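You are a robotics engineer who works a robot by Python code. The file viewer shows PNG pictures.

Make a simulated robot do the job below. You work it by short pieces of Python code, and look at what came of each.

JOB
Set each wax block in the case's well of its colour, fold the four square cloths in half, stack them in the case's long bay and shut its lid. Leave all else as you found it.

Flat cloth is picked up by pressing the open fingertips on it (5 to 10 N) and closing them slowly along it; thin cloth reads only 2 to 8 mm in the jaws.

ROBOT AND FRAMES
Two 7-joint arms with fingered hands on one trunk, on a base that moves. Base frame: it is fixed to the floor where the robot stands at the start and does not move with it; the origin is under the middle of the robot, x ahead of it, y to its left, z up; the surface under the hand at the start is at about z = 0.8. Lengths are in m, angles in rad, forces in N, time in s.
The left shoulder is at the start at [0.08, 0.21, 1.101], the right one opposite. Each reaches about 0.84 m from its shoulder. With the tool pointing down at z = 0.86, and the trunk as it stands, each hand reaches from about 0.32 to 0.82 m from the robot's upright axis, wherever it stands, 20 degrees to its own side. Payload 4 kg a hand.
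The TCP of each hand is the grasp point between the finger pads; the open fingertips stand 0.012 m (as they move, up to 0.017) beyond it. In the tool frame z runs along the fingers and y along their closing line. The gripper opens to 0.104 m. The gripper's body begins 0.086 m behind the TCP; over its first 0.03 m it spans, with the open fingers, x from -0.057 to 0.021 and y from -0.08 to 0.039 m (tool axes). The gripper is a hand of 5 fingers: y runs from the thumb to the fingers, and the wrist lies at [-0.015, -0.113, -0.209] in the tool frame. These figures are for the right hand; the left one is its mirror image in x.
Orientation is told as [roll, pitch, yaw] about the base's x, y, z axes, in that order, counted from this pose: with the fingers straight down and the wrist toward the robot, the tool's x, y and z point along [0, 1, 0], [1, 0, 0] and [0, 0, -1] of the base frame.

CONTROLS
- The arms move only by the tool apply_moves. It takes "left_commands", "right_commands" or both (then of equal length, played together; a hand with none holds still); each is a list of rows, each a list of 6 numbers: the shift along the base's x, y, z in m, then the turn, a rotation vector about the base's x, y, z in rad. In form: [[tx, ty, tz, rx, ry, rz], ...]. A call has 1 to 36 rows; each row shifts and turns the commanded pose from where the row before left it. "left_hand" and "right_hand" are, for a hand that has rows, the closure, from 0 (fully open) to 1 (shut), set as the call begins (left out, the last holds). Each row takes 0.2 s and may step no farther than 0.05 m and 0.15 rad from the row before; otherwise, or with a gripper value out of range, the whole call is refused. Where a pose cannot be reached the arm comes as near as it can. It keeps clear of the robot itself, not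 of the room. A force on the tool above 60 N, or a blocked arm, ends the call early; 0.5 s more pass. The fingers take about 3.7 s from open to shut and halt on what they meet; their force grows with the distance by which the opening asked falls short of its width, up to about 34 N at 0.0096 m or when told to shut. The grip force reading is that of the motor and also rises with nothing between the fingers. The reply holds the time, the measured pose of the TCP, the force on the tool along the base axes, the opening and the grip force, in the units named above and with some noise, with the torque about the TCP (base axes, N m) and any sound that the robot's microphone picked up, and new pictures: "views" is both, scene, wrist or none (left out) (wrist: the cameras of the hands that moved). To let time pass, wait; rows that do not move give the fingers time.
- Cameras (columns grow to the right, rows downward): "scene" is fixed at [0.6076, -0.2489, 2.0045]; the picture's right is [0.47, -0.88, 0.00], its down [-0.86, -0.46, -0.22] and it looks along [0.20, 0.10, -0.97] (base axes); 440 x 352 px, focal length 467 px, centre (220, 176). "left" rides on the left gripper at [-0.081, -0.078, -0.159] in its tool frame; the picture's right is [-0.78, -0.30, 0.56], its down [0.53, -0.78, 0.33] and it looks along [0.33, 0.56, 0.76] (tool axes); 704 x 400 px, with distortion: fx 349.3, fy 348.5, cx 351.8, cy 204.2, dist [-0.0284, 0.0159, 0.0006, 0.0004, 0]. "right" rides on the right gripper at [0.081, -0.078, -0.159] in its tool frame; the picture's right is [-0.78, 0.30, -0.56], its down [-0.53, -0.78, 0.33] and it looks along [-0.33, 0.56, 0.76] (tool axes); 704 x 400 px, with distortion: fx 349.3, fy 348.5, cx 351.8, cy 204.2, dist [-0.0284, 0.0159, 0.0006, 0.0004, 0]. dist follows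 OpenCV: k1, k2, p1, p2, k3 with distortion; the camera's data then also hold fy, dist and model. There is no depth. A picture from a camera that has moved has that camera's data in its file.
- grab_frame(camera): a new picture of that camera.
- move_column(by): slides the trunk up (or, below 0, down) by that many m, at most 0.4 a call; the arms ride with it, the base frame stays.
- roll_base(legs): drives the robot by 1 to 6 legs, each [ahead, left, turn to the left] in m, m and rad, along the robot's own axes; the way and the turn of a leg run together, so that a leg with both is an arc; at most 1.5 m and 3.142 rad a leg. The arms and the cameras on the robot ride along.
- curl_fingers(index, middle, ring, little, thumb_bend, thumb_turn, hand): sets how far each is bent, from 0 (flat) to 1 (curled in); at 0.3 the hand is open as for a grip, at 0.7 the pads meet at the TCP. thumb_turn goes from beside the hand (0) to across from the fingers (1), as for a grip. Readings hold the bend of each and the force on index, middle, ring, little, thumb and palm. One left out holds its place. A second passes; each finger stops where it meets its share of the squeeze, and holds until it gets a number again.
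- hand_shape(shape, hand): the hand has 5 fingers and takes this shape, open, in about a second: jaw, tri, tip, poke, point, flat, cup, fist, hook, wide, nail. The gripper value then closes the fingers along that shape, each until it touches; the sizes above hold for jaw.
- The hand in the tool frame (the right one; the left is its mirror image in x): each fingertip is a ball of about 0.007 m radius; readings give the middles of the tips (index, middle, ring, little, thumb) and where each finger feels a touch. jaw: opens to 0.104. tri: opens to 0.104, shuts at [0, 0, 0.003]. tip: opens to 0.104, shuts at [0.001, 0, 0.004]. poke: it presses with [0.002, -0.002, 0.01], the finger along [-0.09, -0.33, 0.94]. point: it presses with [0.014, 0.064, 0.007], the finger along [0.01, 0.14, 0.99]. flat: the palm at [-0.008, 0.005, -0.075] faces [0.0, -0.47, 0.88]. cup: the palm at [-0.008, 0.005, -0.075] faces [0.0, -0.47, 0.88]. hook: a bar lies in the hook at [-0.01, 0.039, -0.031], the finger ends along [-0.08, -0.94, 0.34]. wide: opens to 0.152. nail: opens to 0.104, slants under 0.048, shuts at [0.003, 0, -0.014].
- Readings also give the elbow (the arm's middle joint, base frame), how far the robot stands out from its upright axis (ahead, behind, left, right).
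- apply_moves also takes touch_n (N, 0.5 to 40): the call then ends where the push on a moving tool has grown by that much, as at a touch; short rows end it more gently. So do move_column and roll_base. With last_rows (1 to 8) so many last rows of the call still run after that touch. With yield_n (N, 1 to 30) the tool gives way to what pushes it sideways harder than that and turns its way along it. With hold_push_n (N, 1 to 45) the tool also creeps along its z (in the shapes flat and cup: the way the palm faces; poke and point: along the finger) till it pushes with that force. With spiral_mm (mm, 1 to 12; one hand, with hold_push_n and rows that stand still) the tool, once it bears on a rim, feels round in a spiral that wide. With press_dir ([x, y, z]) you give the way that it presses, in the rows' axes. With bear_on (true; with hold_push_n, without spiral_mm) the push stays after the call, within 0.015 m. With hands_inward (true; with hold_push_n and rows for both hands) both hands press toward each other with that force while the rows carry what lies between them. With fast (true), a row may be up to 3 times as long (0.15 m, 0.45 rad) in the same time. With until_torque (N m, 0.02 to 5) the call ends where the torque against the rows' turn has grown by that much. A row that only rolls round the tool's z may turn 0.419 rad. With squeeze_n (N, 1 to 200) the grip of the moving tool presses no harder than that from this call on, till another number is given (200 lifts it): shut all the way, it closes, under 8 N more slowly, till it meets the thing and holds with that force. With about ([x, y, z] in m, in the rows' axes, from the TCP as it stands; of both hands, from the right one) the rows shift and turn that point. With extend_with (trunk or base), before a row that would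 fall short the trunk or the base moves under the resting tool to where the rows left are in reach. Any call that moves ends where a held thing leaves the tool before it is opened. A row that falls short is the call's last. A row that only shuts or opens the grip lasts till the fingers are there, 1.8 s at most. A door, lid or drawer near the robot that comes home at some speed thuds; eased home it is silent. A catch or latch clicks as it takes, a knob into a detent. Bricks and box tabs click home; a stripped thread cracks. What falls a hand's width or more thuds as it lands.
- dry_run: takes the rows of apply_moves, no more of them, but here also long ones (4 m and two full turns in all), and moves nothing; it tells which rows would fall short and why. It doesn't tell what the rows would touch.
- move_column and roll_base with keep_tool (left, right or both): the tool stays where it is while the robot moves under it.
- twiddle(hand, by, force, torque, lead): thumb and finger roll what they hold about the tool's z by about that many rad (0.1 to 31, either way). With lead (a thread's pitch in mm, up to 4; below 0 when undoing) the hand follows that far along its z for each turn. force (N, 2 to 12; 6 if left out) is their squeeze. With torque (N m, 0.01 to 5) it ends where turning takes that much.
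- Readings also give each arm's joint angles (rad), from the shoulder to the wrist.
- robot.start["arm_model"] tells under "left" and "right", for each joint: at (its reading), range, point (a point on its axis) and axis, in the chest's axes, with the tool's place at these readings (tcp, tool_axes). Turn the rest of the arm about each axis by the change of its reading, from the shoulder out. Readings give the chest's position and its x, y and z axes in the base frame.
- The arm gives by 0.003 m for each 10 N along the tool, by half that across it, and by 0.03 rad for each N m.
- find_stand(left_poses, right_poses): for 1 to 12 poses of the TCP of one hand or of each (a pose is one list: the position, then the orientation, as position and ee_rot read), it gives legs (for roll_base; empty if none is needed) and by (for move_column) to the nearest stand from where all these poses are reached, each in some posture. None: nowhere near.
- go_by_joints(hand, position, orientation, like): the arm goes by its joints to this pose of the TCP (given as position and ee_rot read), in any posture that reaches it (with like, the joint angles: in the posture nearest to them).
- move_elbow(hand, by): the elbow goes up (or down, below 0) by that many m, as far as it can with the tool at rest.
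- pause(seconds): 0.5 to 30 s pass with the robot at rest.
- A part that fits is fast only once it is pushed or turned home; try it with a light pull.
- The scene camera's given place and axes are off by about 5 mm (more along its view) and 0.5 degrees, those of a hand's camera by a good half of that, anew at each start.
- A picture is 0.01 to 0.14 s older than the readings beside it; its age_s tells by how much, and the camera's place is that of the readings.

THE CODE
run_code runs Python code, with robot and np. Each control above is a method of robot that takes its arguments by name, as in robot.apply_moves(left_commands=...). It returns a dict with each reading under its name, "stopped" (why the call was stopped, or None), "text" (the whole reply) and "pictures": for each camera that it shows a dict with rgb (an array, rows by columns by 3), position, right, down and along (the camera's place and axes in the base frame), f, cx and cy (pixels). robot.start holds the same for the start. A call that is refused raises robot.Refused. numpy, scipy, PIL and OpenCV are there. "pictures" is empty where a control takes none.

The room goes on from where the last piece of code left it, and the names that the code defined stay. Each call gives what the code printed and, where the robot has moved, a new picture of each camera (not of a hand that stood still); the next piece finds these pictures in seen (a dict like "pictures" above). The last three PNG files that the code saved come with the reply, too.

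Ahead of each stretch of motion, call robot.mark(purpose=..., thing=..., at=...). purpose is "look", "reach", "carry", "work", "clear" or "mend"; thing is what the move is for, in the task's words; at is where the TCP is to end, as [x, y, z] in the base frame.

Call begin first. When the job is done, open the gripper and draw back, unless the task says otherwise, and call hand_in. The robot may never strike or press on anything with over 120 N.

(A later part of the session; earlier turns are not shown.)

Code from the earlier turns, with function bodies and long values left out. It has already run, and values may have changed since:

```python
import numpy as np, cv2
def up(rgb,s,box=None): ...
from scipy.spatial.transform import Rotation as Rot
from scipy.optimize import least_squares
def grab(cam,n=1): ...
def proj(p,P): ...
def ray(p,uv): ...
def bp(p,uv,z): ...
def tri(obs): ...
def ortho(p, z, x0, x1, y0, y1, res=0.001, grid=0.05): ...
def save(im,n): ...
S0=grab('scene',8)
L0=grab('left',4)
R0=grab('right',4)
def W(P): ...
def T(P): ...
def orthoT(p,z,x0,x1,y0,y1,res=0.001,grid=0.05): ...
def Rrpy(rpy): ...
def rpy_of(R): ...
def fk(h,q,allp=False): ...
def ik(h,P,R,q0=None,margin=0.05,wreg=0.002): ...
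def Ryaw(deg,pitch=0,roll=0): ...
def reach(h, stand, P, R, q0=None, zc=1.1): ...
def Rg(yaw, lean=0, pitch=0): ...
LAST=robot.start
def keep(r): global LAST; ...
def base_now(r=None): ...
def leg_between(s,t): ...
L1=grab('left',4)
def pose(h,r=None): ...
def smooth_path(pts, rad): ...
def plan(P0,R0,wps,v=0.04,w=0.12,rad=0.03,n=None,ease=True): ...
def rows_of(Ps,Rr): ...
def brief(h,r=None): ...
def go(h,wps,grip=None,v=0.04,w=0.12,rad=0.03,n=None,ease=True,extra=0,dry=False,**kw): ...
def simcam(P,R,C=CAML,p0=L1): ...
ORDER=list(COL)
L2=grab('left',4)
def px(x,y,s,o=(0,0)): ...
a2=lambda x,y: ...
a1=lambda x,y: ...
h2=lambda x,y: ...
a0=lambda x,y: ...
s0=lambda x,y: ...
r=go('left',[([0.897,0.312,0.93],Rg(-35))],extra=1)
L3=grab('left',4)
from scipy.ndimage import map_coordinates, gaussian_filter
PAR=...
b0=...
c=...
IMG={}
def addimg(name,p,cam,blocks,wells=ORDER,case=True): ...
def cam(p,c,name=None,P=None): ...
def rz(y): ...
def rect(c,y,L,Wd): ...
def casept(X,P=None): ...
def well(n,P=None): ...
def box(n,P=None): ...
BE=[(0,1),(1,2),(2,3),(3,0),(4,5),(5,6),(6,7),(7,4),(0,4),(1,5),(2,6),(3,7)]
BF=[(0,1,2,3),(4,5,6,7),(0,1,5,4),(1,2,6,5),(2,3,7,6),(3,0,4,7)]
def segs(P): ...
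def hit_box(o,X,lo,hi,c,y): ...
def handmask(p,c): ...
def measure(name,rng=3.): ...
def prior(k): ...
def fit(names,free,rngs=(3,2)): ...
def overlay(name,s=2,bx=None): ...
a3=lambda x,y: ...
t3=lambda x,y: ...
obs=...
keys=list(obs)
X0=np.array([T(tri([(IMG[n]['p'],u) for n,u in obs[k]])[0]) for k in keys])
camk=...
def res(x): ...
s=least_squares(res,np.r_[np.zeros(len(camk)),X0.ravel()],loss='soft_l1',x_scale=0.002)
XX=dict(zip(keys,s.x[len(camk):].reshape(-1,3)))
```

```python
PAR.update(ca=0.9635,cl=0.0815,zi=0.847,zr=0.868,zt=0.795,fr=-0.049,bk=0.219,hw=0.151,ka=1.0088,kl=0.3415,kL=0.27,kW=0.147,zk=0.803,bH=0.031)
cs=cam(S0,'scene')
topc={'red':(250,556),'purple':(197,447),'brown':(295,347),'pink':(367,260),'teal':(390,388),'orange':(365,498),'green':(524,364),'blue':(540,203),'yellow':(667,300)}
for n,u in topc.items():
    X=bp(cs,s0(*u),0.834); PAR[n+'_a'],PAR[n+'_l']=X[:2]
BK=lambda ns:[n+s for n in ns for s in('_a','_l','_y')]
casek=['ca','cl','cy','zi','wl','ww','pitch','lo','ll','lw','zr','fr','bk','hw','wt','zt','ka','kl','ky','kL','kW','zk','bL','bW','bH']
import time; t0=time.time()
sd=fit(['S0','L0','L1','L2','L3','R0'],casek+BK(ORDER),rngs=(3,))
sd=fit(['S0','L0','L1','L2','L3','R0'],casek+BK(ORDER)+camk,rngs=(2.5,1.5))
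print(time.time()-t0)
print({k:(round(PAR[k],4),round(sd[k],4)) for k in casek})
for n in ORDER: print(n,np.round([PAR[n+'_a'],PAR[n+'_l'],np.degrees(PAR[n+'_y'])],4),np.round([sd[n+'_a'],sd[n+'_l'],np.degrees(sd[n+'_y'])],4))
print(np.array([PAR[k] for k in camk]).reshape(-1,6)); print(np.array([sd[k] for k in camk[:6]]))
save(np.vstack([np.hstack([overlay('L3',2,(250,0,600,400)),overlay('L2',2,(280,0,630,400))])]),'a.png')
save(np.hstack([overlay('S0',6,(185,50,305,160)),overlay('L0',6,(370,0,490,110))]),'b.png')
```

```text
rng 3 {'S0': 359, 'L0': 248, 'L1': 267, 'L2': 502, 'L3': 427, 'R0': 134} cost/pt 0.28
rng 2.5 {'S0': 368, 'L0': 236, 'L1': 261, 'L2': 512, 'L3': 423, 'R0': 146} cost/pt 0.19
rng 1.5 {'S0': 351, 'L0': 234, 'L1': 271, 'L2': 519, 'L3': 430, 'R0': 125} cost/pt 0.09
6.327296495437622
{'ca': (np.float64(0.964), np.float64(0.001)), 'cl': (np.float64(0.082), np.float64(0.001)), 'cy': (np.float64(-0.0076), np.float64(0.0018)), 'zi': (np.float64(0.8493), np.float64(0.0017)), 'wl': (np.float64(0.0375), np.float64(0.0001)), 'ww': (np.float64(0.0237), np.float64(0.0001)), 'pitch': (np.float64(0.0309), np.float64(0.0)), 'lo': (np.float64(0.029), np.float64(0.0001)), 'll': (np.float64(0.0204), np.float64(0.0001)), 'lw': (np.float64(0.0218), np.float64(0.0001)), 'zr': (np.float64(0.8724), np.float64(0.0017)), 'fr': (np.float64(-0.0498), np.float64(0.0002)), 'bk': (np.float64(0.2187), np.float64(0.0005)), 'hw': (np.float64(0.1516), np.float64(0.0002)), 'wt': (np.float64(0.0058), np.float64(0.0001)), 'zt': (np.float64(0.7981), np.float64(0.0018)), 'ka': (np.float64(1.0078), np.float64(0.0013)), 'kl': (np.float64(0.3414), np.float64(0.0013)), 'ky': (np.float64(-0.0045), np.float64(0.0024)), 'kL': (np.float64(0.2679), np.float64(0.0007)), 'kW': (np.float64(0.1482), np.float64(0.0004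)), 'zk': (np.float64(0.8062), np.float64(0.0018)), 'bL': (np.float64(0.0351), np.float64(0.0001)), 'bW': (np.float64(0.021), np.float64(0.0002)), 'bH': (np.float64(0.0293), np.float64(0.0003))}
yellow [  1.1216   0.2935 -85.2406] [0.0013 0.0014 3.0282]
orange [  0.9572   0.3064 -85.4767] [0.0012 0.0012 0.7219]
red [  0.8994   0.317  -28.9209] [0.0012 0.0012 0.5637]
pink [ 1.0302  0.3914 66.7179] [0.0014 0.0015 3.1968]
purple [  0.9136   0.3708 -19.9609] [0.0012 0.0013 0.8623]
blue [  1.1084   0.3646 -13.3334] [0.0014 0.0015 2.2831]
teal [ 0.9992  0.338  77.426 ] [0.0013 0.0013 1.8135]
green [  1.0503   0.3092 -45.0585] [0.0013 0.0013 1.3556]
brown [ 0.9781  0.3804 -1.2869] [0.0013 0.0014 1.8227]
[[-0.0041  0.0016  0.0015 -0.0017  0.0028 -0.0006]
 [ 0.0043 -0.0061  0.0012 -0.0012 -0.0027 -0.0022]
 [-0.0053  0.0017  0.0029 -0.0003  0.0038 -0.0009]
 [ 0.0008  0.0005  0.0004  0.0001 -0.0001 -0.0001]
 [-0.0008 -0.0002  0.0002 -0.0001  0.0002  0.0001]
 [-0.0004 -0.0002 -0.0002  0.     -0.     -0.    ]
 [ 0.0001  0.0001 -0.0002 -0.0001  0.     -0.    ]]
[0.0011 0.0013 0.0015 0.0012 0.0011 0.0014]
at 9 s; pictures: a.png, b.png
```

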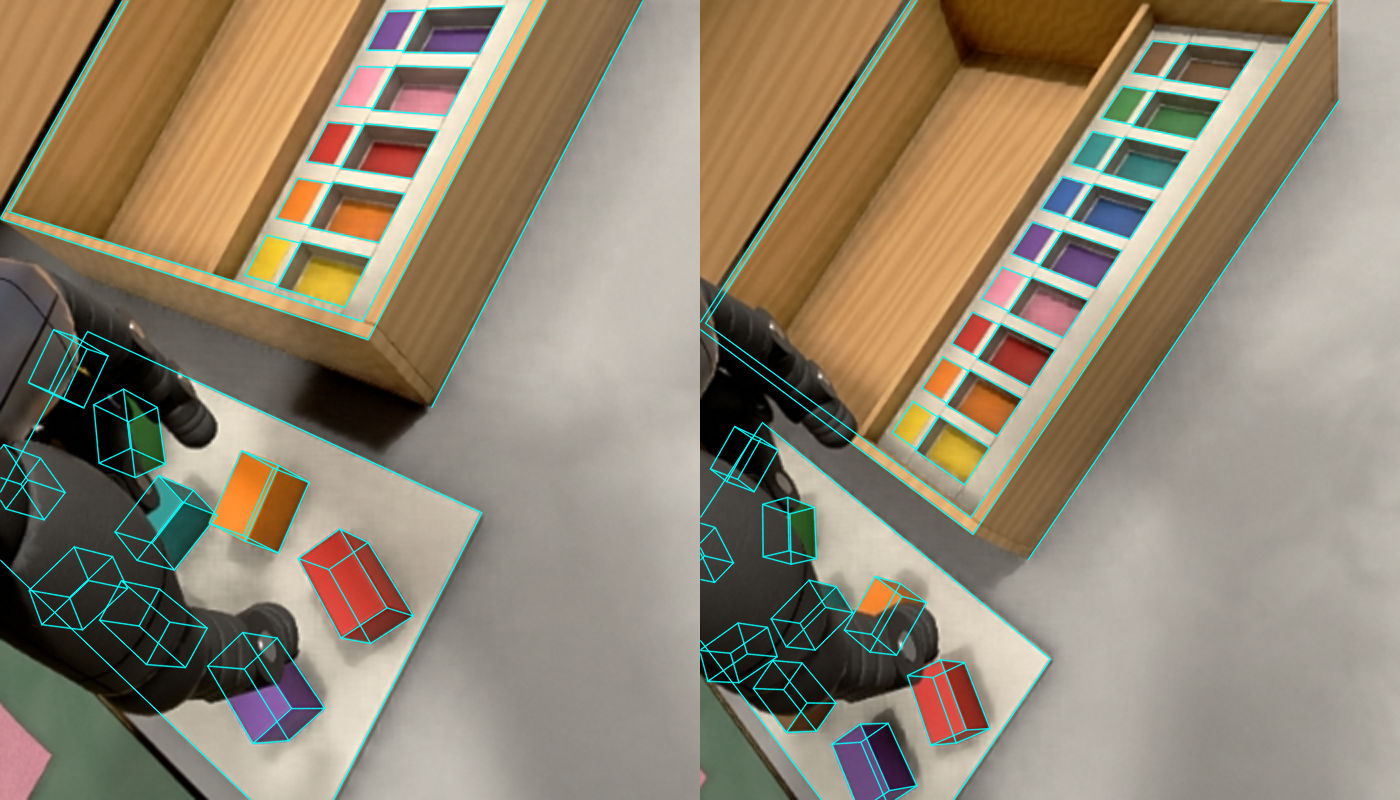

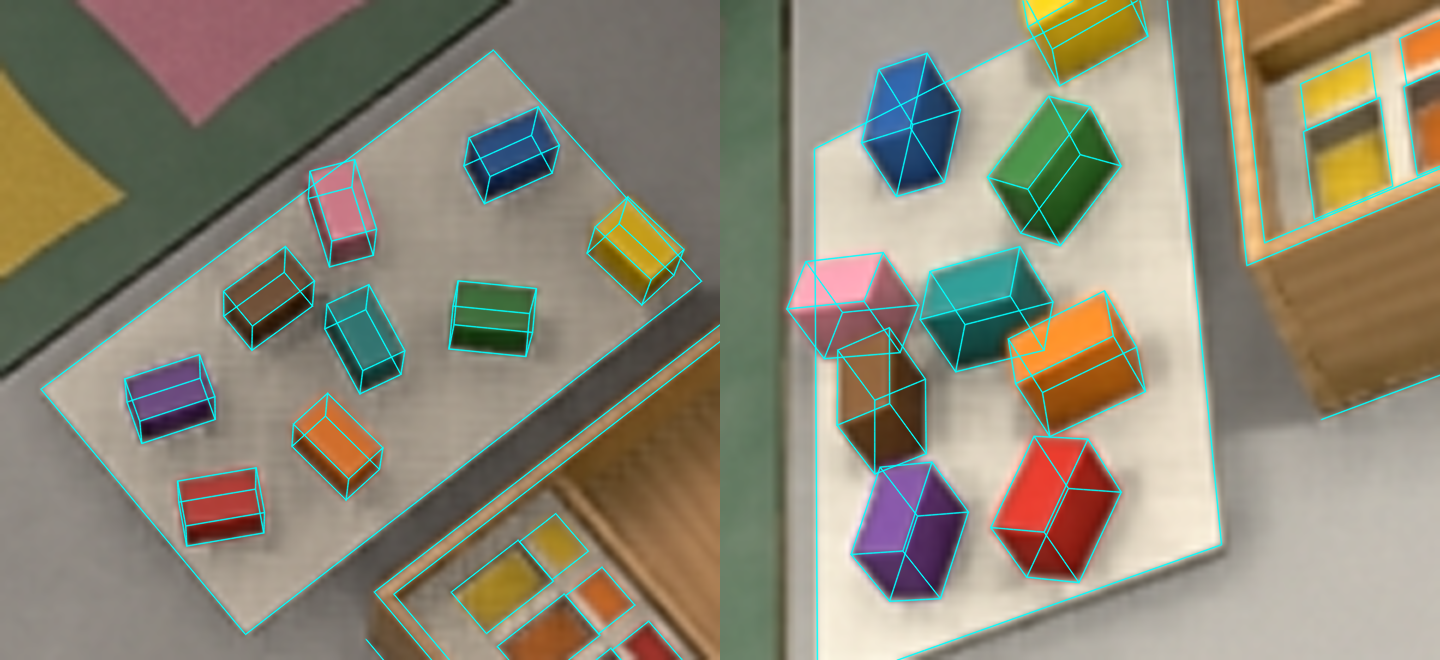

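```python
PAR.update(lo=0.0315,ll=0.015)
sd=fit(['S0','L0','L1','L2','L3','R0'],casek+BK(ORDER)+camk,rngs=(1.5,1.5))
print({k:float(round(PAR[k],4)) for k in casek})
for n in ORDER: print(n,np.round([PAR[n+'_a'],PAR[n+'_l'],np.degrees(PAR[n+'_y'])],4))
print(np.array([PAR[k] for k in camk]).reshape(-1,6)[:3])
def tips_overlay(p,h='left',s=8,bx=(310,180,430,360),r=None):
    r=r or LAST; q=cam(p,h); P,R=pose(h,r); im=up(p['rgb'],s,bx).copy(); im=(255*(im/255.)**0.6).astype(np.uint8)
    for t in r[h+'_fingertips']:
        X=P+R@np.array(t); d=X-q['position']; d/=np.linalg.norm(d); e1=np.cross(d,[0,0,1.]); e1/=np.linalg.norm(e1); e2=np.cross(d,e1)
        an=np.linspace(0,2*np.pi,40)[:,None]; U=(proj(q,X+0.007*(np.cos(an)*e1+np.sin(an)*e2))-np.array(bx[:2])+.5)*s-.5
        cv2.polylines(im,[U.astype(np.int32)],True,(0,255,255),1,cv2.LINE_AA)
    return im
save(tips_overlay(L3,s=6),'a.png')
```

```text
rng 1.5 {'S0': 347, 'L0': 228, 'L1': 273, 'L2': 498, 'L3': 420, 'R0': 107} cost/pt 0.09
rng 1.5 {'S0': 349, 'L0': 227, 'L1': 273, 'L2': 503, 'L3': 420, 'R0': 125} cost/pt 0.11
{'ca': 0.9639, 'cl': 0.0819, 'cy': -0.0075, 'zi': 0.8493, 'wl': 0.0375, 'ww': 0.0237, 'pitch': 0.0309, 'lo': 0.0313, 'll': 0.0159, 'lw': 0.0217, 'zr': 0.8725, 'fr': -0.0498, 'bk': 0.2186, 'hw': 0.1516, 'wt': 0.0058, 'zt': 0.7983, 'ka': 1.0075, 'kl': 0.3414, 'ky': -0.0044, 'kL': 0.2679, 'kW': 0.1482, 'zk': 0.8063, 'bL': 0.0351, 'bW': 0.021, 'bH': 0.0293}
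yellow [  1.1213   0.2935 -85.3354]
orange [  0.957    0.3064 -85.4577]
red [  0.8991   0.317  -28.9093]
pink [ 1.03    0.3914 66.7894]
purple [  0.9133   0.3707 -19.9732]
blue [  1.1081   0.3646 -13.3067]
teal [ 0.9989  0.338  77.4189]
green [  1.0501   0.3092 -45.0543]
brown [ 0.9779  0.3804 -1.2833]
[[-0.0042  0.0014  0.0014 -0.0015  0.0028 -0.0008]
 [ 0.0048 -0.0061  0.0014 -0.0015 -0.0019 -0.0022]
 [-0.0055  0.0018  0.0027  0.0001  0.0033 -0.0004]]
at 9 s; pictures: a.png
```

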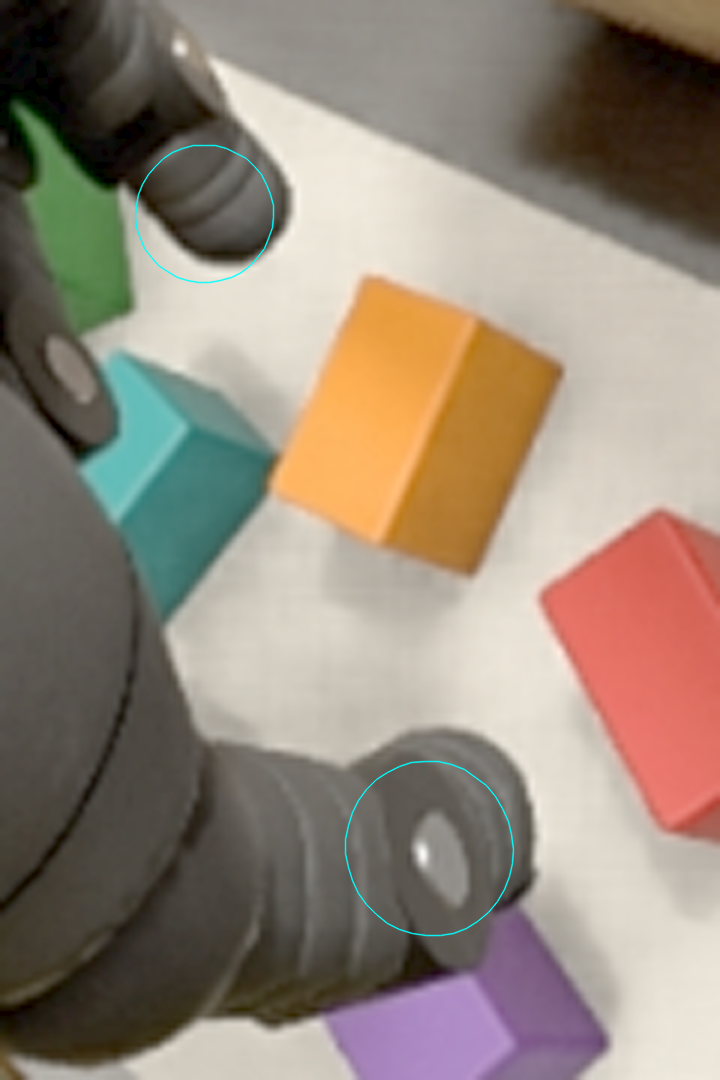

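```python
P3,R3=pose('left')
TIPOBS=[('L3',P3+R3@np.array(LAST['left_fingertips'][0]),px(225,197,6,(310,180))),('L3',P3+R3@np.array(LAST['left_fingertips'][4]),px(436,829,6,(310,180)))]
def fit(names,free,rngs=(3,2),tips=True,verbose=True):
    for rng in rngs:
        M={n:measure(n,rng) for n in names}; x0=np.array([PAR[k] for k in free])
        sg=np.array([prior(k) or (0.3 if k[-1]=='y' else 0.02) for k in free]); mu=np.array([0 if prior(k) else PAR[k] for k in free])
        pre={n:([m[0] for m in M[n]],np.array([m[1] for m in M[n]]),np.array([m[2] for m in M[n]]),np.array([m[3] for m in M[n]])) for n in names if M[n]}
        def res(x):
            P=dict(PAR); P.update(zip(free,x)); S=segs(P); out=[]
            for n,(ks,t,u,nn) in pre.items():
                AB=np.array([S[k] for k in ks]); X=AB[:,0]+t[:,None]*(AB[:,1]-AB[:,0])
                e=((proj(cam(IMG[n]['p'],IMG[n]['cam'],n,P),X)-u)*nn).sum(1)/0.35
                out.append(np.sign(e)*np.sqrt(np.log1p(e*e))*0.7)
            if tips:
                for n,X,u in TIPOBS: out.append((proj(cam(IMG[n]['p'],IMG[n]['cam'],None,P),X)-u)/1.2)
            return np.concatenate(out+[(x-mu)/sg])
        s=least_squares(res,x0,x_scale=np.minimum(sg,0.01),max_nfev=15); PAR.update(zip(free,s.x))
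        if verbose: print('rng',rng,{n:len(M[n]) for n in names},'cost %.1f /pt %.2f'%(2*s.cost,2*s.cost/sum(len(M[n]) for n in names)))
    return dict(zip(free,np.sqrt(np.diag(np.linalg.inv(s.jac.T@s.jac)))))
sd=fit(['S0','L0','L1','L2','L3','R0'],casek+BK(ORDER)+camk,rngs=(1.5,1.5))
print({k:float(round(PAR[k],4)) for k in casek})
for n in ORDER: print(n,np.round([PAR[n+'_a'],PAR[n+'_l'],np.degrees(PAR[n+'_y'])],4))
print(np.array([PAR[k] for k in camk]).reshape(-1,6))
print([proj(cam(L3,'left'),X)-u for n,X,u in TIPOBS])
```

```text
rng 1.5 {'S0': 348, 'L0': 229, 'L1': 273, 'L2': 504, 'L3': 420, 'R0': 125} cost 207.3 /pt 0.11
rng 1.5 {'S0': 348, 'L0': 230, 'L1': 273, 'L2': 504, 'L3': 420, 'R0': 126} cost 208.6 /pt 0.11
{'ca': 0.9639, 'cl': 0.0834, 'cy': -0.0066, 'zi': 0.8497, 'wl': 0.0376, 'ww': 0.0237, 'pitch': 0.031, 'lo': 0.0313, 'll': 0.0159, 'lw': 0.0218, 'zr': 0.8729, 'fr': -0.0499, 'bk': 0.219, 'hw': 0.1518, 'wt': 0.0058, 'zt': 0.7986, 'ka': 1.0074, 'kl': 0.3433, 'ky': -0.0033, 'kL': 0.2683, 'kW': 0.1484, 'zk': 0.8066, 'bL': 0.0351, 'bW': 0.021, 'bH': 0.0293}
yellow [  1.1214   0.2955 -85.2855]
orange [  0.9567   0.3082 -85.4069]
red [  0.8988   0.3187 -28.8497]
pink [ 1.0298  0.3934 66.7809]
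purple [  0.913    0.3726 -19.9222]
blue [  1.1081   0.3667 -13.2767]
teal [ 0.9988  0.3398 77.4455]
green [  1.05     0.3111 -44.9682]
brown [ 0.9777  0.3823 -1.1747]
[[-0.0045  0.0006  0.0006 -0.0024  0.004  -0.0017]
 [ 0.0056 -0.0061  0.0004 -0.0027 -0.0019 -0.0037]
 [-0.0044  0.0012  0.0024 -0.      0.0028 -0.0007]
 [ 0.0009  0.0004 -0.      0.     -0.0002 -0.    ]
 [-0.0003 -0.0002  0.0002 -0.0001  0.      0.0001]
 [-0.0005 -0.0001 -0.      0.     -0.     -0.    ]
 [-0.0001  0.0003  0.      0.      0.0001 -0.0001]]
[array([-1.6115,  0.7331]), array([0.7059, 0.1597])]
at 9 s; pictures: none, as the robot has not moved
```

```python
c2=cam(L2,'left','L2'); w=rect(well('brown'),PAR['cy'],PAR['wl'],PAR['ww'])[1]
for d in (0.006,0.008,0.01,0.012): print(d,proj(c2,w-[0,0,d]),a2(778,146))
def blk(n): return np.array([PAR[n+'_a'],PAR[n+'_l'],PAR['zk']+PAR['bH']]),np.degrees(PAR[n+'_y'])
B,y=blk('red'); G=B-[0,0,0.0048]
r=go('left',[(G+[0,0,0.04],Rg(y)),(G,None)],v=0.03,extra=1)
L4=grab('left',2)
r=keep(robot.apply_moves(left_commands=[[0.]*6],left_hand=1.0,squeeze_n=9)); brief('left'); print(r['left_fingertips'])
L5=grab('left',2)
save(np.hstack([up(L4['rgb'],5,(290,180,430,360)),up(L5['rgb'],5,(290,180,430,360))]),'a.png')
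```

```text
0.006 [524.3051  25.0743] (525.2, 28.8)
0.008 [524.6212  26.3588] (525.2, 28.8)
0.01 [524.9348  27.6333] (525.2, 28.8)
0.012 [525.2459  28.898 ] (525.2, 28.8)
left t=10.3 P [0.8985 0.3181 0.8316] rpy [  0.    0.1 -28.9] F [-0.3 -1.5  2.8] open 0.0518 grip 0.1 ff [0.0, 0.0, 0.0, 0.0, 0.0, 0.0] stop None
   >> left joints allow a turn about the tool's z of: [3.142, -1.222]
left t=12.0 P [0.8985 0.3183 0.8314] rpy [  0.    0.2 -29. ] F [ 0.4 -1.   2.2] open 0.0326 grip 8.9 ff [8.2, 0.0, 0.0, 0.1, 8.3, 0.1] stop None
   >> left joints allow a turn about the tool's z of: [3.142, -1.222]
[[0.0001, 0.0214, 0.0042], [0.0089, -0.0047, -0.0528], [0.0254, -0.0067, -0.0607], [0.0365, -0.0075, -0.0662], [-0.0006, -0.0247, 0.0024]]
at 12 s; pictures: scene, left, a.png
```

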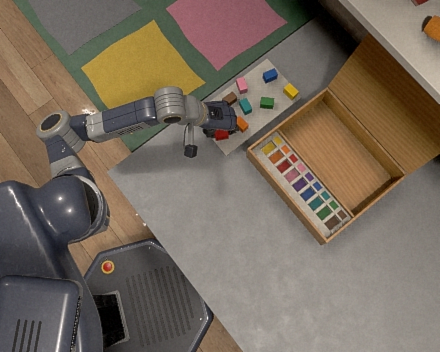

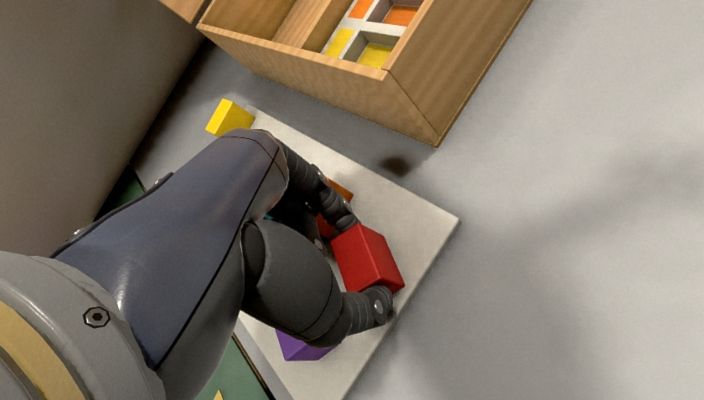

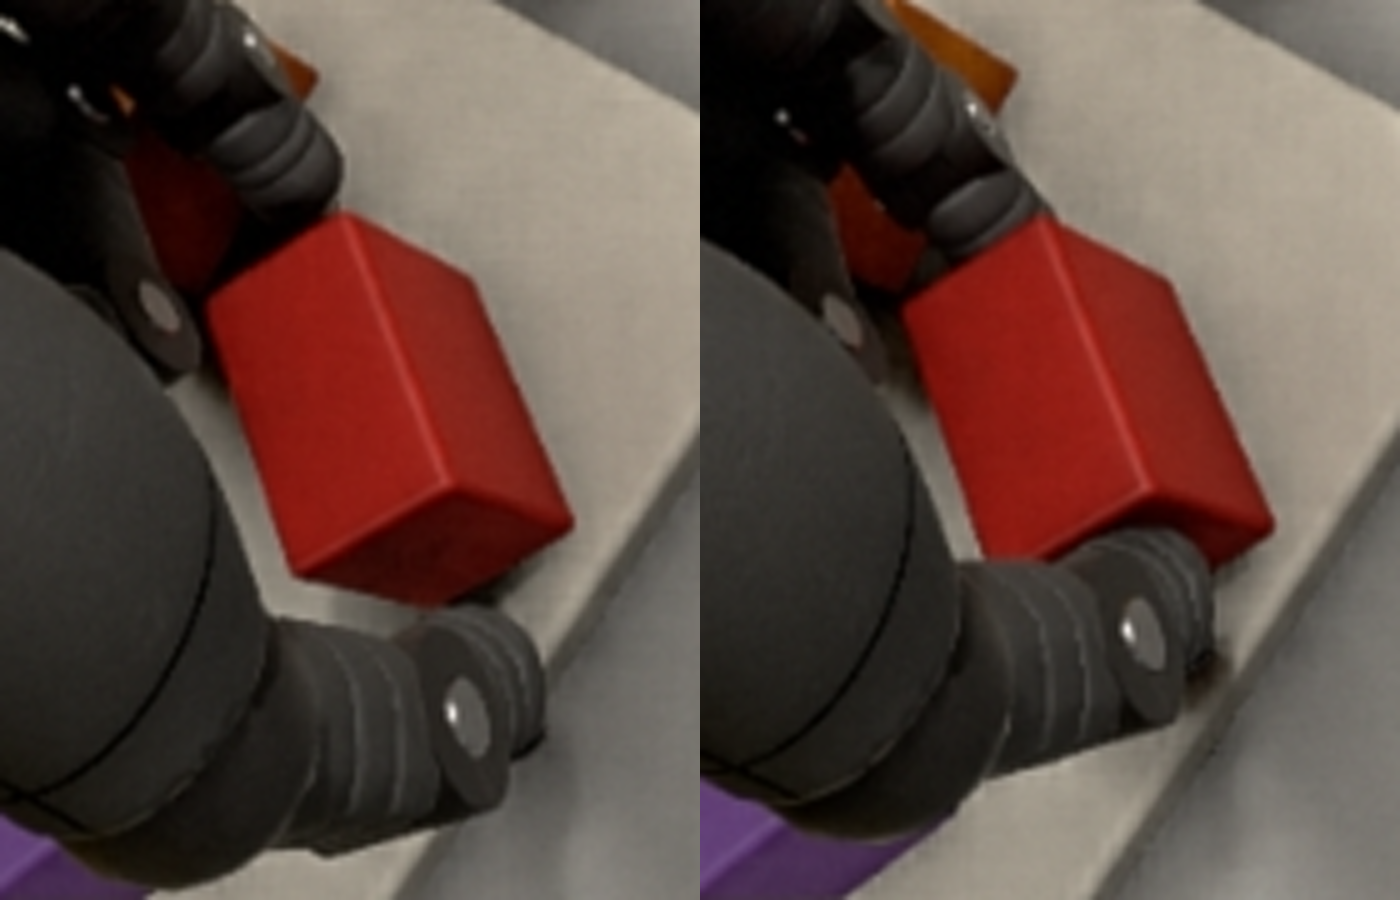

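```python
Pg,Rgr=pose('left')
HOLD=dict(off=Rgr.T@(B-[0,0,PAR['bH']/2]-Pg),R=Rgr.T@rz(np.radians(y)))   # block centre and axes in the tool frame
DEPTH=0.012
def place_pose(n,h,lean=None):
    # tool pose that puts the held block level, its bottom h over the insert top
    Rb=rz(PAR['cy']); R=Rb@HOLD['R'].T
    return well(n)+[0,0,h+PAR['bH']/2]-R@HOLD['off'],R
robot.mark(purpose='carry',thing='red wax block',at=W(place_pose('red',-DEPTH)[0]).tolist())
Ph,Rh=place_pose('red',0.007); print(Ph,np.degrees(rpy_of(Rh)))
r=go('left',[(Pg+[0,0,0.095],None),(np.r_[Ph[:2],0.93],Rh),(Ph,None)],rad=0.035,extra=1)
L6=grab('left',3); print(r['left_fingertips'])
addimg('L4',L4,'left',ORDER); addimg('L6',L6,'left',[n for n in ORDER if n!='red'])
save(overlay('L6',5,(270,130,510,370)),'a.png'); save(up(L6['rgb'],5,(270,130,510,370)),'b.png')
```

```text
[0.9642 0.1448 0.8815] [-0.      0.1719 -0.4932]
left t=14.4 P [0.9642 0.1452 0.8816] rpy [ 0.1  0.1 -0.2] F [-1.1 -1.2  2.6] open 0.032 grip 9.2 ff [7.7, 0.1, 0.1, 0.1, 7.7, 0.0] stop None
   >> left joints allow a turn about the tool's z of: [2.793, -2.443]
[[0.0001, 0.0214, 0.0042], [0.0085, -0.0031, -0.0583], [0.0247, -0.0047, -0.0646], [0.0371, -0.0063, -0.0699], [-0.0006, -0.0247, 0.0024]]
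at 14 s; pictures: scene, left, a.png, b.png
```

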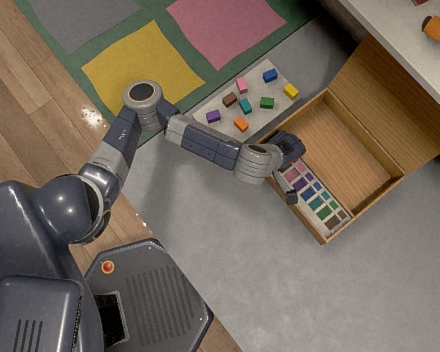

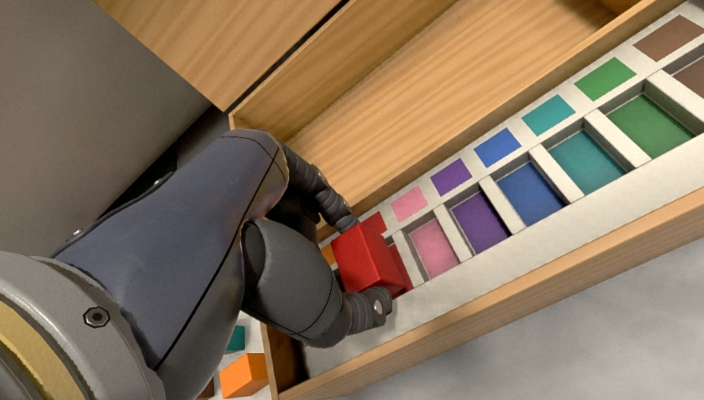

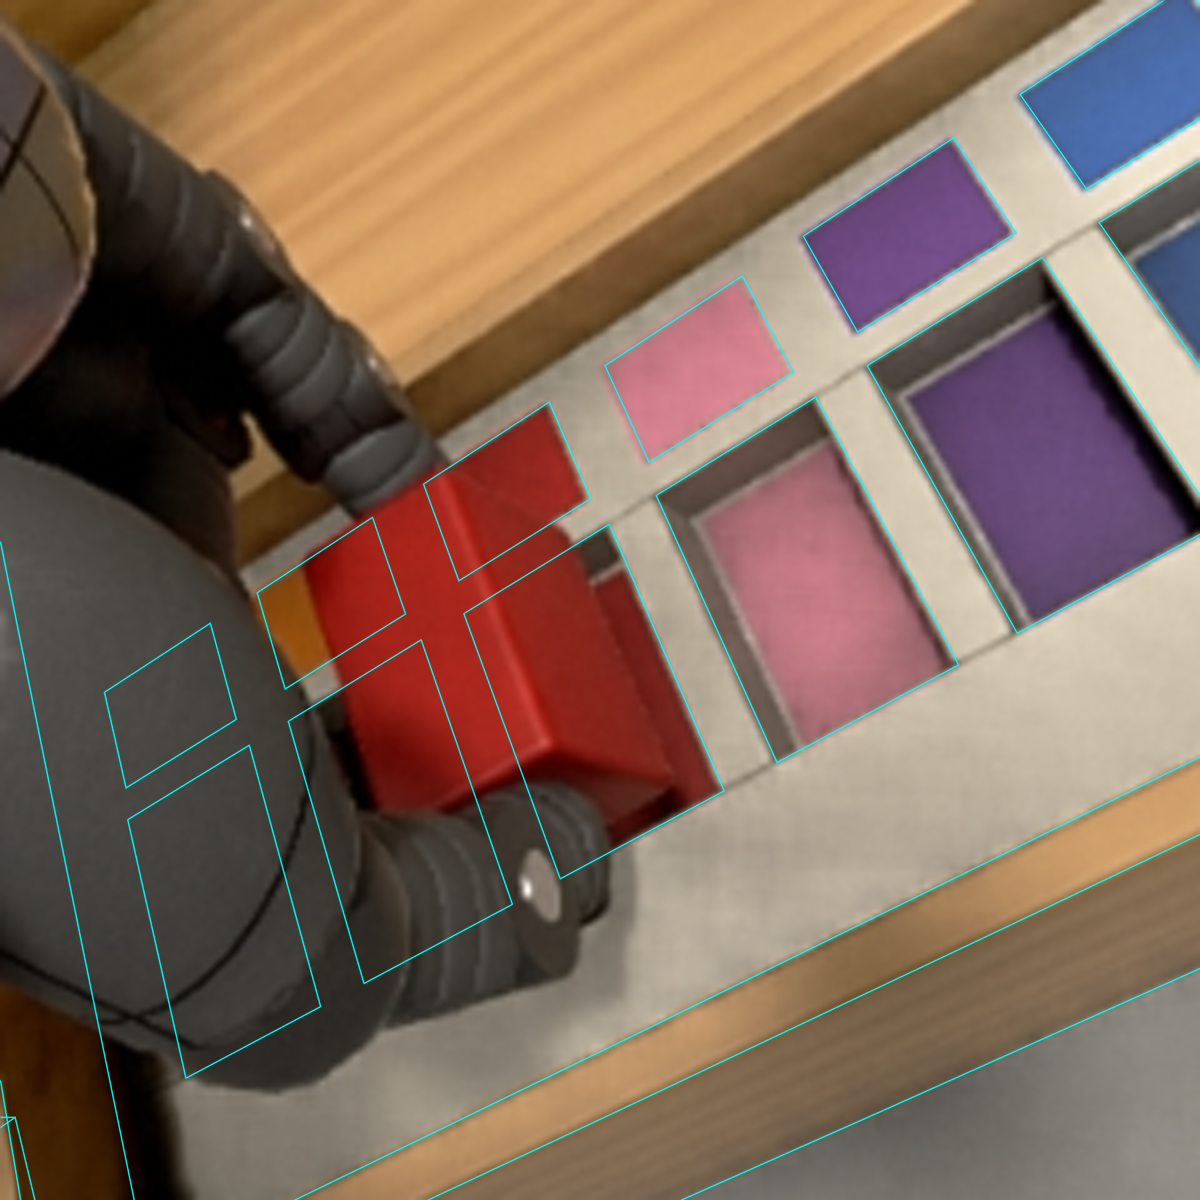

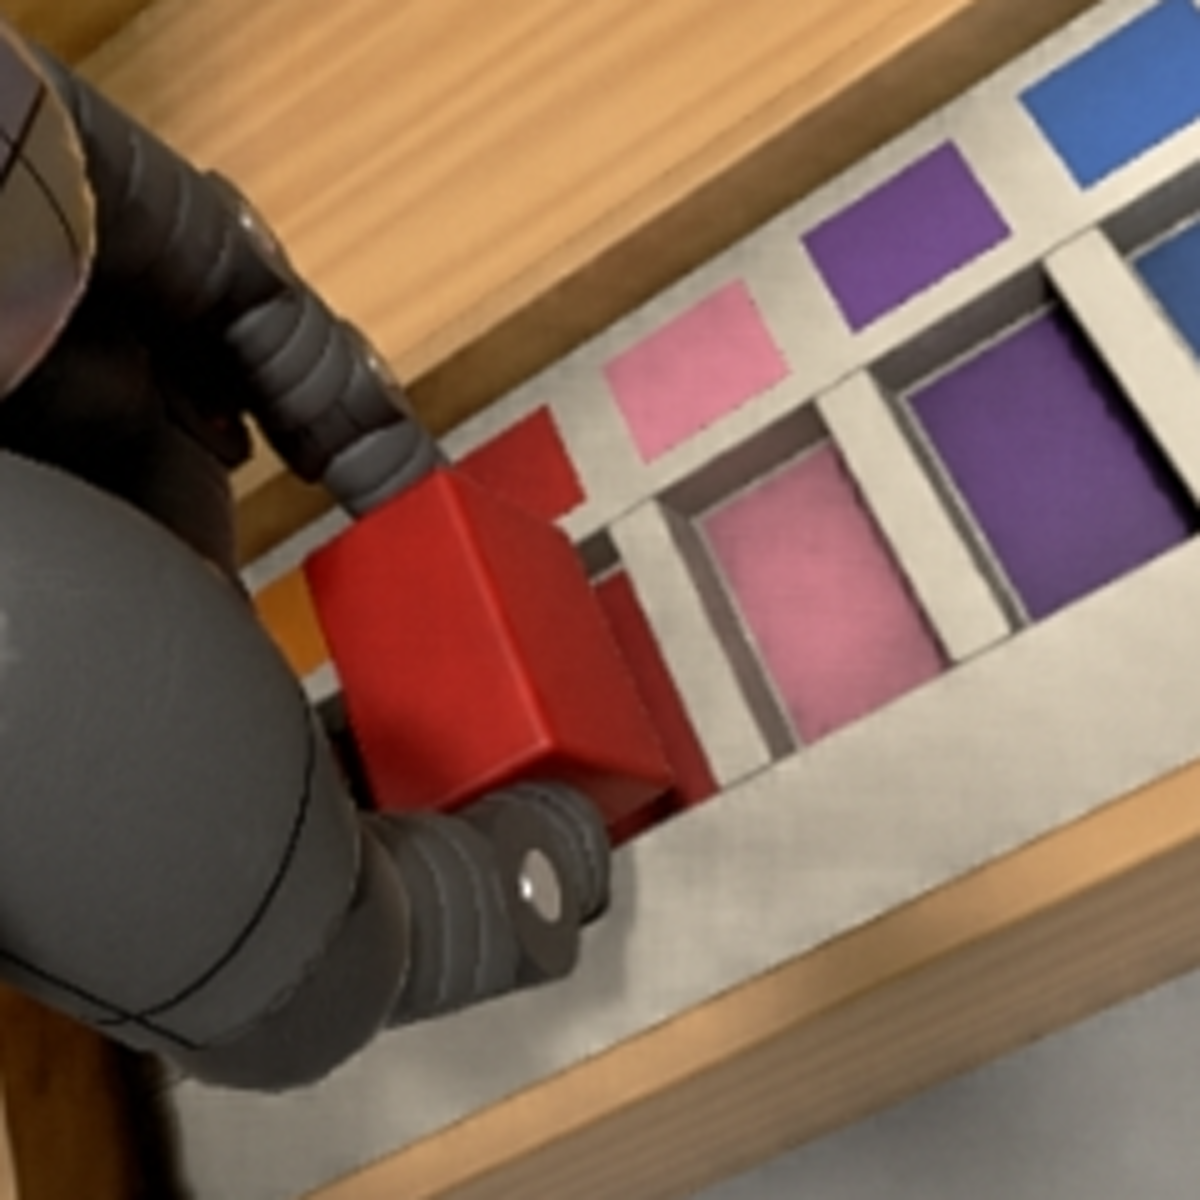

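```python
def cub(c,R):
    t=np.array([[1,1,1],[1,-1,1],[-1,-1,1],[-1,1,1],[1,1,-1],[1,-1,-1],[-1,-1,-1],[-1,1,-1]])*np.array([PAR['bL'],PAR['bW'],PAR['bH']])/2
    return c+t@R.T
def fit_cub(p,q,c0,R0,sig=(0.0015,0.0015,0.0004,0.04,0.04,0.05),rngs=(4,2.5,1.5),mask=None):
    f=gaussian_filter(p['rgb'].astype(float),(0.5,0.5,0)); mask=handmask(p,'left') if mask is None else mask; x=np.zeros(6); sig=np.array(sig)
    mk=lambda x:cub(c0+x[:3],Rot.from_rotvec(x[3:]).as_matrix()@R0)
    for rng in rngs:
        b=mk(x); cc=b.mean(0); M=[]
        for u,v in BE:
            vis=[np.dot(b[list(F)].mean(0)-cc,q['position']-b[list(F)].mean(0))>0 for F in BF if u in F and v in F]
            if sum(vis)!=1: continue
            for t in np.linspace(0.12,0.88,12):
                X=b[u]+t*(b[v]-b[u]); U=proj(q,X); d=proj(q,X+0.01*(b[v]-b[u]))-U; d/=np.linalg.norm(d); nn=np.array([-d[1],d[0]])
                if nn@(U-proj(q,cc))<0: nn=-nn
                Ui=U-3*nn
                if not(5<U[0]<698 and 5<U[1]<394): continue
                ci=f[int(round(Ui[1])),int(round(Ui[0]))]
                if (ci.max()-ci.min())<0.25*ci.max() or ci.max()<25: continue
                ss=np.arange(-rng-1,rng+1.01,0.25); pp=U+ss[:,None]*nn
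                pr=np.stack([map_coordinates(f[...,c],[pp[:,1],pp[:,0]],order=1) for c in range(3)],1)
                g=np.linalg.norm(pr[4:]-pr[:-4],axis=1); s2=ss[2:-2]; j=np.argmax(g)
                if j<2 or j>len(g)-3 or g[j]<9: continue
                a_,b_=max(0,j-4),min(len(g),j+5); wv=np.clip(g[a_:b_]-0.6*g[j],0,None); s=(wv*s2[a_:b_]).sum()/wv.sum()
                M.append((u,v,t,U+s*nn,nn))
        iu,iv,tt,UU,NN=[np.array(z) for z in zip(*M)]
        def res(x):
            b=mk(x); e=((proj(q,b[iu]+tt[:,None]*(b[iv]-b[iu]))-UU)*NN).sum(1)/0.35
            return np.r_[np.sign(e)*np.sqrt(np.log1p(e*e))*0.7,x/sig]
        s=least_squares(res,x,x_scale=sig); x=s.x
    print('cub fit n',len(M),'cost/pt %.2f'%(2*s.cost/len(M)),'d mm',np.round(x[:3]*1e3,2),'rot deg',np.round(np.degrees(x[3:]),1))
    return c0+x[:3],Rot.from_rotvec(x[3:]).as_matrix()@R0
def draw_cub(im,q,c,R,s,bx,col=(0,255,0)):
    b=cub(c,R)
    for u,v in BE:
        U=(proj(q,b[[u,v]])-np.array(bx[:2])+.5)*s-.5; cv2.polylines(im,[(U*16).astype(np.int32)],False,col,1,cv2.LINE_AA,4)
    return im
NAMES=['S0','L0','L1','L2','L3','R0','L4','L6']
IMG['L6']['wells']=ORDER[3:]
def camkeys(names): return [c+str(k) for c in ['left','scene','right'] for k in range(6)]+[n+'_%d'%k for n in names if n[0]=='L' for k in range(6)]
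sd=fit(NAMES,casek+BK(ORDER)+camkeys(NAMES),rngs=(2,1.5))
print({k:float(round(PAR[k],4)) for k in casek}); print(np.array([PAR[k] for k in camkeys(NAMES)]).reshape(-1,6))
P,R=pose('left'); q=cam(L6,'left','L6')
c,Rb=fit_cub(L6,q,P+R@HOLD['off'],R@HOLD['R'])
bot=c-Rb@[0,0,PAR['bH']/2]; print('bottom minus well mm',(bot-well('red'))*1e3,np.degrees(Rot.from_matrix(Rb@rz(-PAR['cy'])).as_rotvec()))
bx=(300,190,440,330); save(draw_cub(overlay('L6',6,bx),q,c,Rb,6,bx),'a.png')
```

```text
rng 2 {'S0': 338, 'L0': 238, 'L1': 267, 'L2': 494, 'L3': 416, 'R0': 135, 'L4': 195, 'L6': 551} cost 342.2 /pt 0.13
rng 1.5 {'S0': 345, 'L0': 229, 'L1': 270, 'L2': 506, 'L3': 421, 'R0': 147, 'L4': 197, 'L6': 554} cost 310.0 /pt 0.12
{'ca': 0.9632, 'cl': 0.0832, 'cy': -0.0076, 'zi': 0.8503, 'wl': 0.0377, 'ww': 0.0237, 'pitch': 0.031, 'lo': 0.0313, 'll': 0.0161, 'lw': 0.022, 'zr': 0.8733, 'fr': -0.0497, 'bk': 0.2197, 'hw': 0.1518, 'wt': 0.0058, 'zt': 0.7987, 'ka': 1.0072, 'kl': 0.3434, 'ky': -0.0034, 'kL': 0.2689, 'kW': 0.1486, 'zk': 0.8068, 'bL': 0.0352, 'bW': 0.021, 'bH': 0.0294}
[[-0.0041 -0.      0.0014 -0.0021  0.0041 -0.0029]
 [ 0.0062 -0.0054  0.0009 -0.004  -0.0011 -0.0056]
 [-0.0063 -0.0018  0.0047  0.0036 -0.0004  0.0021]
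 [ 0.0003 -0.0001 -0.0001 -0.     -0.0001 -0.    ]
 [-0.0002  0.0003  0.0002  0.      0.0001  0.0001]
 [-0.0003  0.     -0.0001 -0.     -0.     -0.    ]
 [-0.0001  0.0006 -0.0002 -0.0001  0.0001 -0.    ]
 [-0.      0.0001  0.0006  0.      0.0001 -0.0003]
 [-0.0001 -0.0005 -0.0002  0.0003 -0.      0.0002]]
cub fit n 43 cost/pt 0.15 d mm [-1.07  0.65  0.03] rot deg [-0.7  0.4  0.5]
bottom minus well mm [-0.555   1.1064  6.4781] [-0.6018  0.3603  0.8146]
at 14 s; pictures: a.png
```

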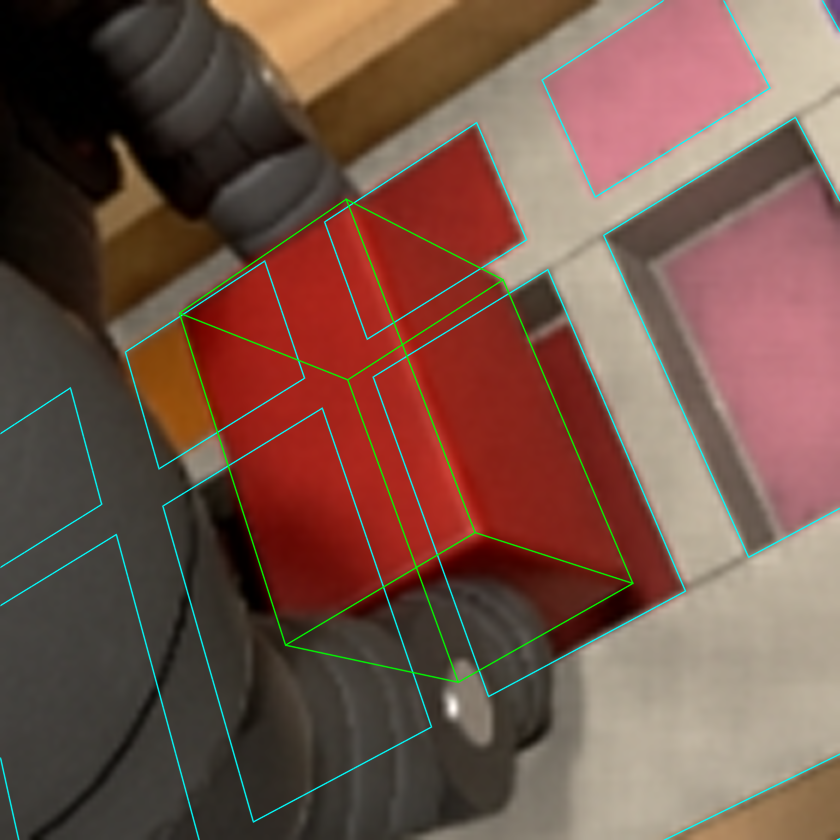

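```python
def insert(n,bot,Rb,over=0.0008):
    P,R=pose('left'); e=bot-well(n); dy=-Rot.from_matrix(Rb@rz(-PAR['cy'])).as_rotvec()[2]
    tot=e[2]+DEPTH+over; first=max(0.001,e[2]-0.003); k=int(np.ceil((tot-first)/0.005))
    rows=[list(W([-e[0],-e[1],-first]))+[0,0,float(dy)]]+[[0,0,-(tot-first)/k,0,0,0]]*k
    r=keep(robot.apply_moves(left_commands=[[float(x) for x in a] for a in rows],touch_n=6)); brief('left')
    went=P[2]-pose('left')[0][2]; print('sunk mm %.1f of %.1f'%((went-e[2])*1e3,DEPTH*1e3)); return went-e[2]
d=insert('red',bot,Rb)
L7=grab('left',2); save(up(L7['rgb'],5,(270,130,510,370)),'b.png')
```

```text
left t=15.8 P [0.9648 0.1437 0.864 ] rpy [ 0.1  0.  -1. ] F [ 1.6 -1.6  5.4] open 0.032 grip 9.4 ff [9.0, 0.0, 0.1, 0.1, 10.9, 0.0] stop None
   >> left joints allow a turn about the tool's z of: [2.967, -2.443]
sunk mm 11.1 of 12.0
at 16 s; pictures: scene, left, b.png
```

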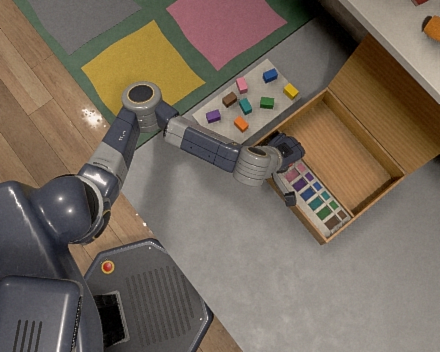

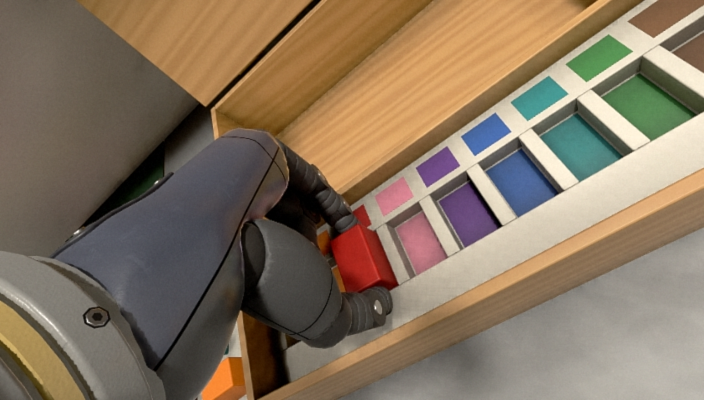

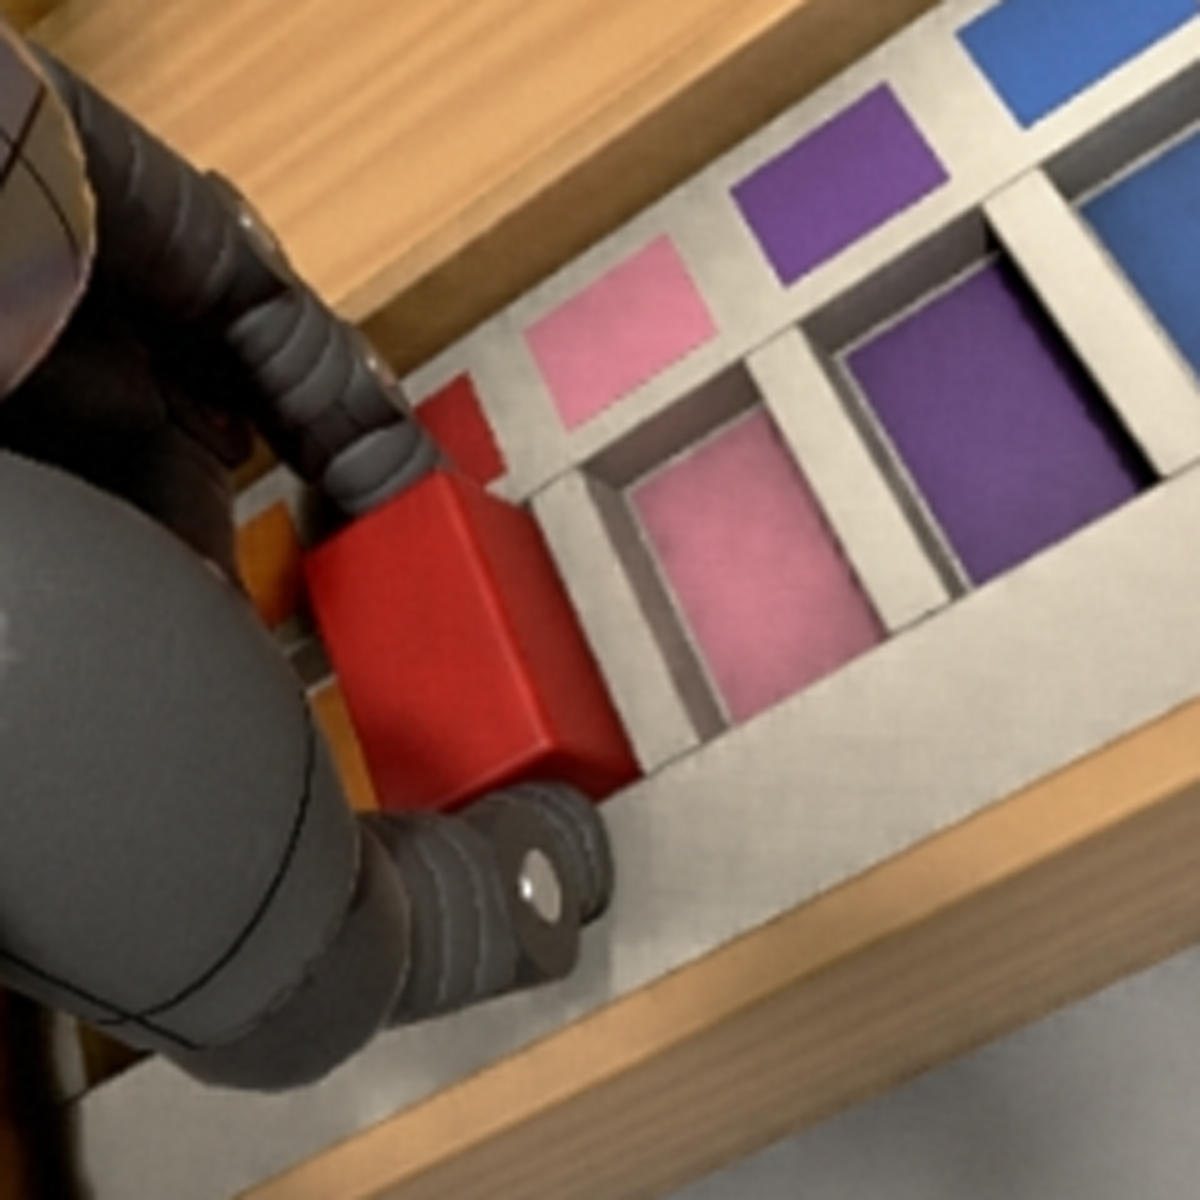

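```python
LEFTB=[n for n in ORDER if n!='red']; DONE=['red']; CNT=[10]
YAWFIX={}
def grasp_pose(n,lean=0,flip=False):
    B,y=blk(n); R=Rg(y+(180 if flip else 0),lean)
    return B-[0,0,0.0078]-R@np.array([0,-0.0008,0.0033]),R
def release(last):
    robot.mark(purpose='clear',thing=last+' wax block',at=W(np.r_[pose('left')[0][:2],0.91]).tolist())
    r=keep(robot.apply_moves(left_commands=[[0.]*6],left_hand=0.605)); brief('left')
def reach_block(n,lean=0,flip=False,hov=0.055):
    G,R=grasp_pose(n,lean,flip); P0,R0=pose('left')
    robot.mark(purpose='reach',thing=n+' wax block',at=W(G).tolist())
    r=go('left',[(np.r_[P0[:2],0.925],None),(np.r_[G[:2],0.915],R),(G+[0,0,hov],None)],rad=0.035,w=0.135,extra=1)
    print(r['left_joint angles'])
    p=grab('left',3); CNT[0]+=1; nm='L%d'%CNT[0]
    addimg(nm,p,'left',LEFTB,[w for w in ORDER if w not in DONE]); NAMES.append(nm)
    old=blk(n); fit(NAMES,BK(LEFTB)+[nm+'_%d'%k for k in range(6)],rngs=(2.5,1.5),verbose=False)
    print(n,'was',old,'now',blk(n)); return nm
release('red'); nm=reach_block('purple')
save(overlay(nm,3,(250,60,600,400)),'a.png')
```

```text
left t=17.9 P [0.9648 0.1436 0.8645] rpy [ 0.2  0.1 -1. ] F [ 1.8 -1.2  1.6] open 0.0406 grip 0.1 ff [0.0, 0.0, 0.0, 0.0, 0.0, 0.0] stop None
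   >> left joints allow a turn about the tool's z of: [2.967, -2.443]
left t=20.2 P [0.9136 0.3722 0.8841] rpy [ -0.2  -0.2 -20.5] F [ 0.3 -1.2 -0.4] open 0.0413 grip 0.1 ff [0.1, 0.0, 0.1, 0.1, 0.0, 0.1] stop None
   >> left joints allow a turn about the tool's z of: [2.967, -2.618]
[1.689, 1.108, -1.234, 1.888, 1.15, -1.354, 0.075]
purple was (array([0.9127, 0.3728, 0.8362]), np.float64(-20.133365577158678)) now (array([0.9127, 0.3728, 0.8362]), np.float64(-20.140704508689762))
at 20 s; pictures: scene, left, a.png
```

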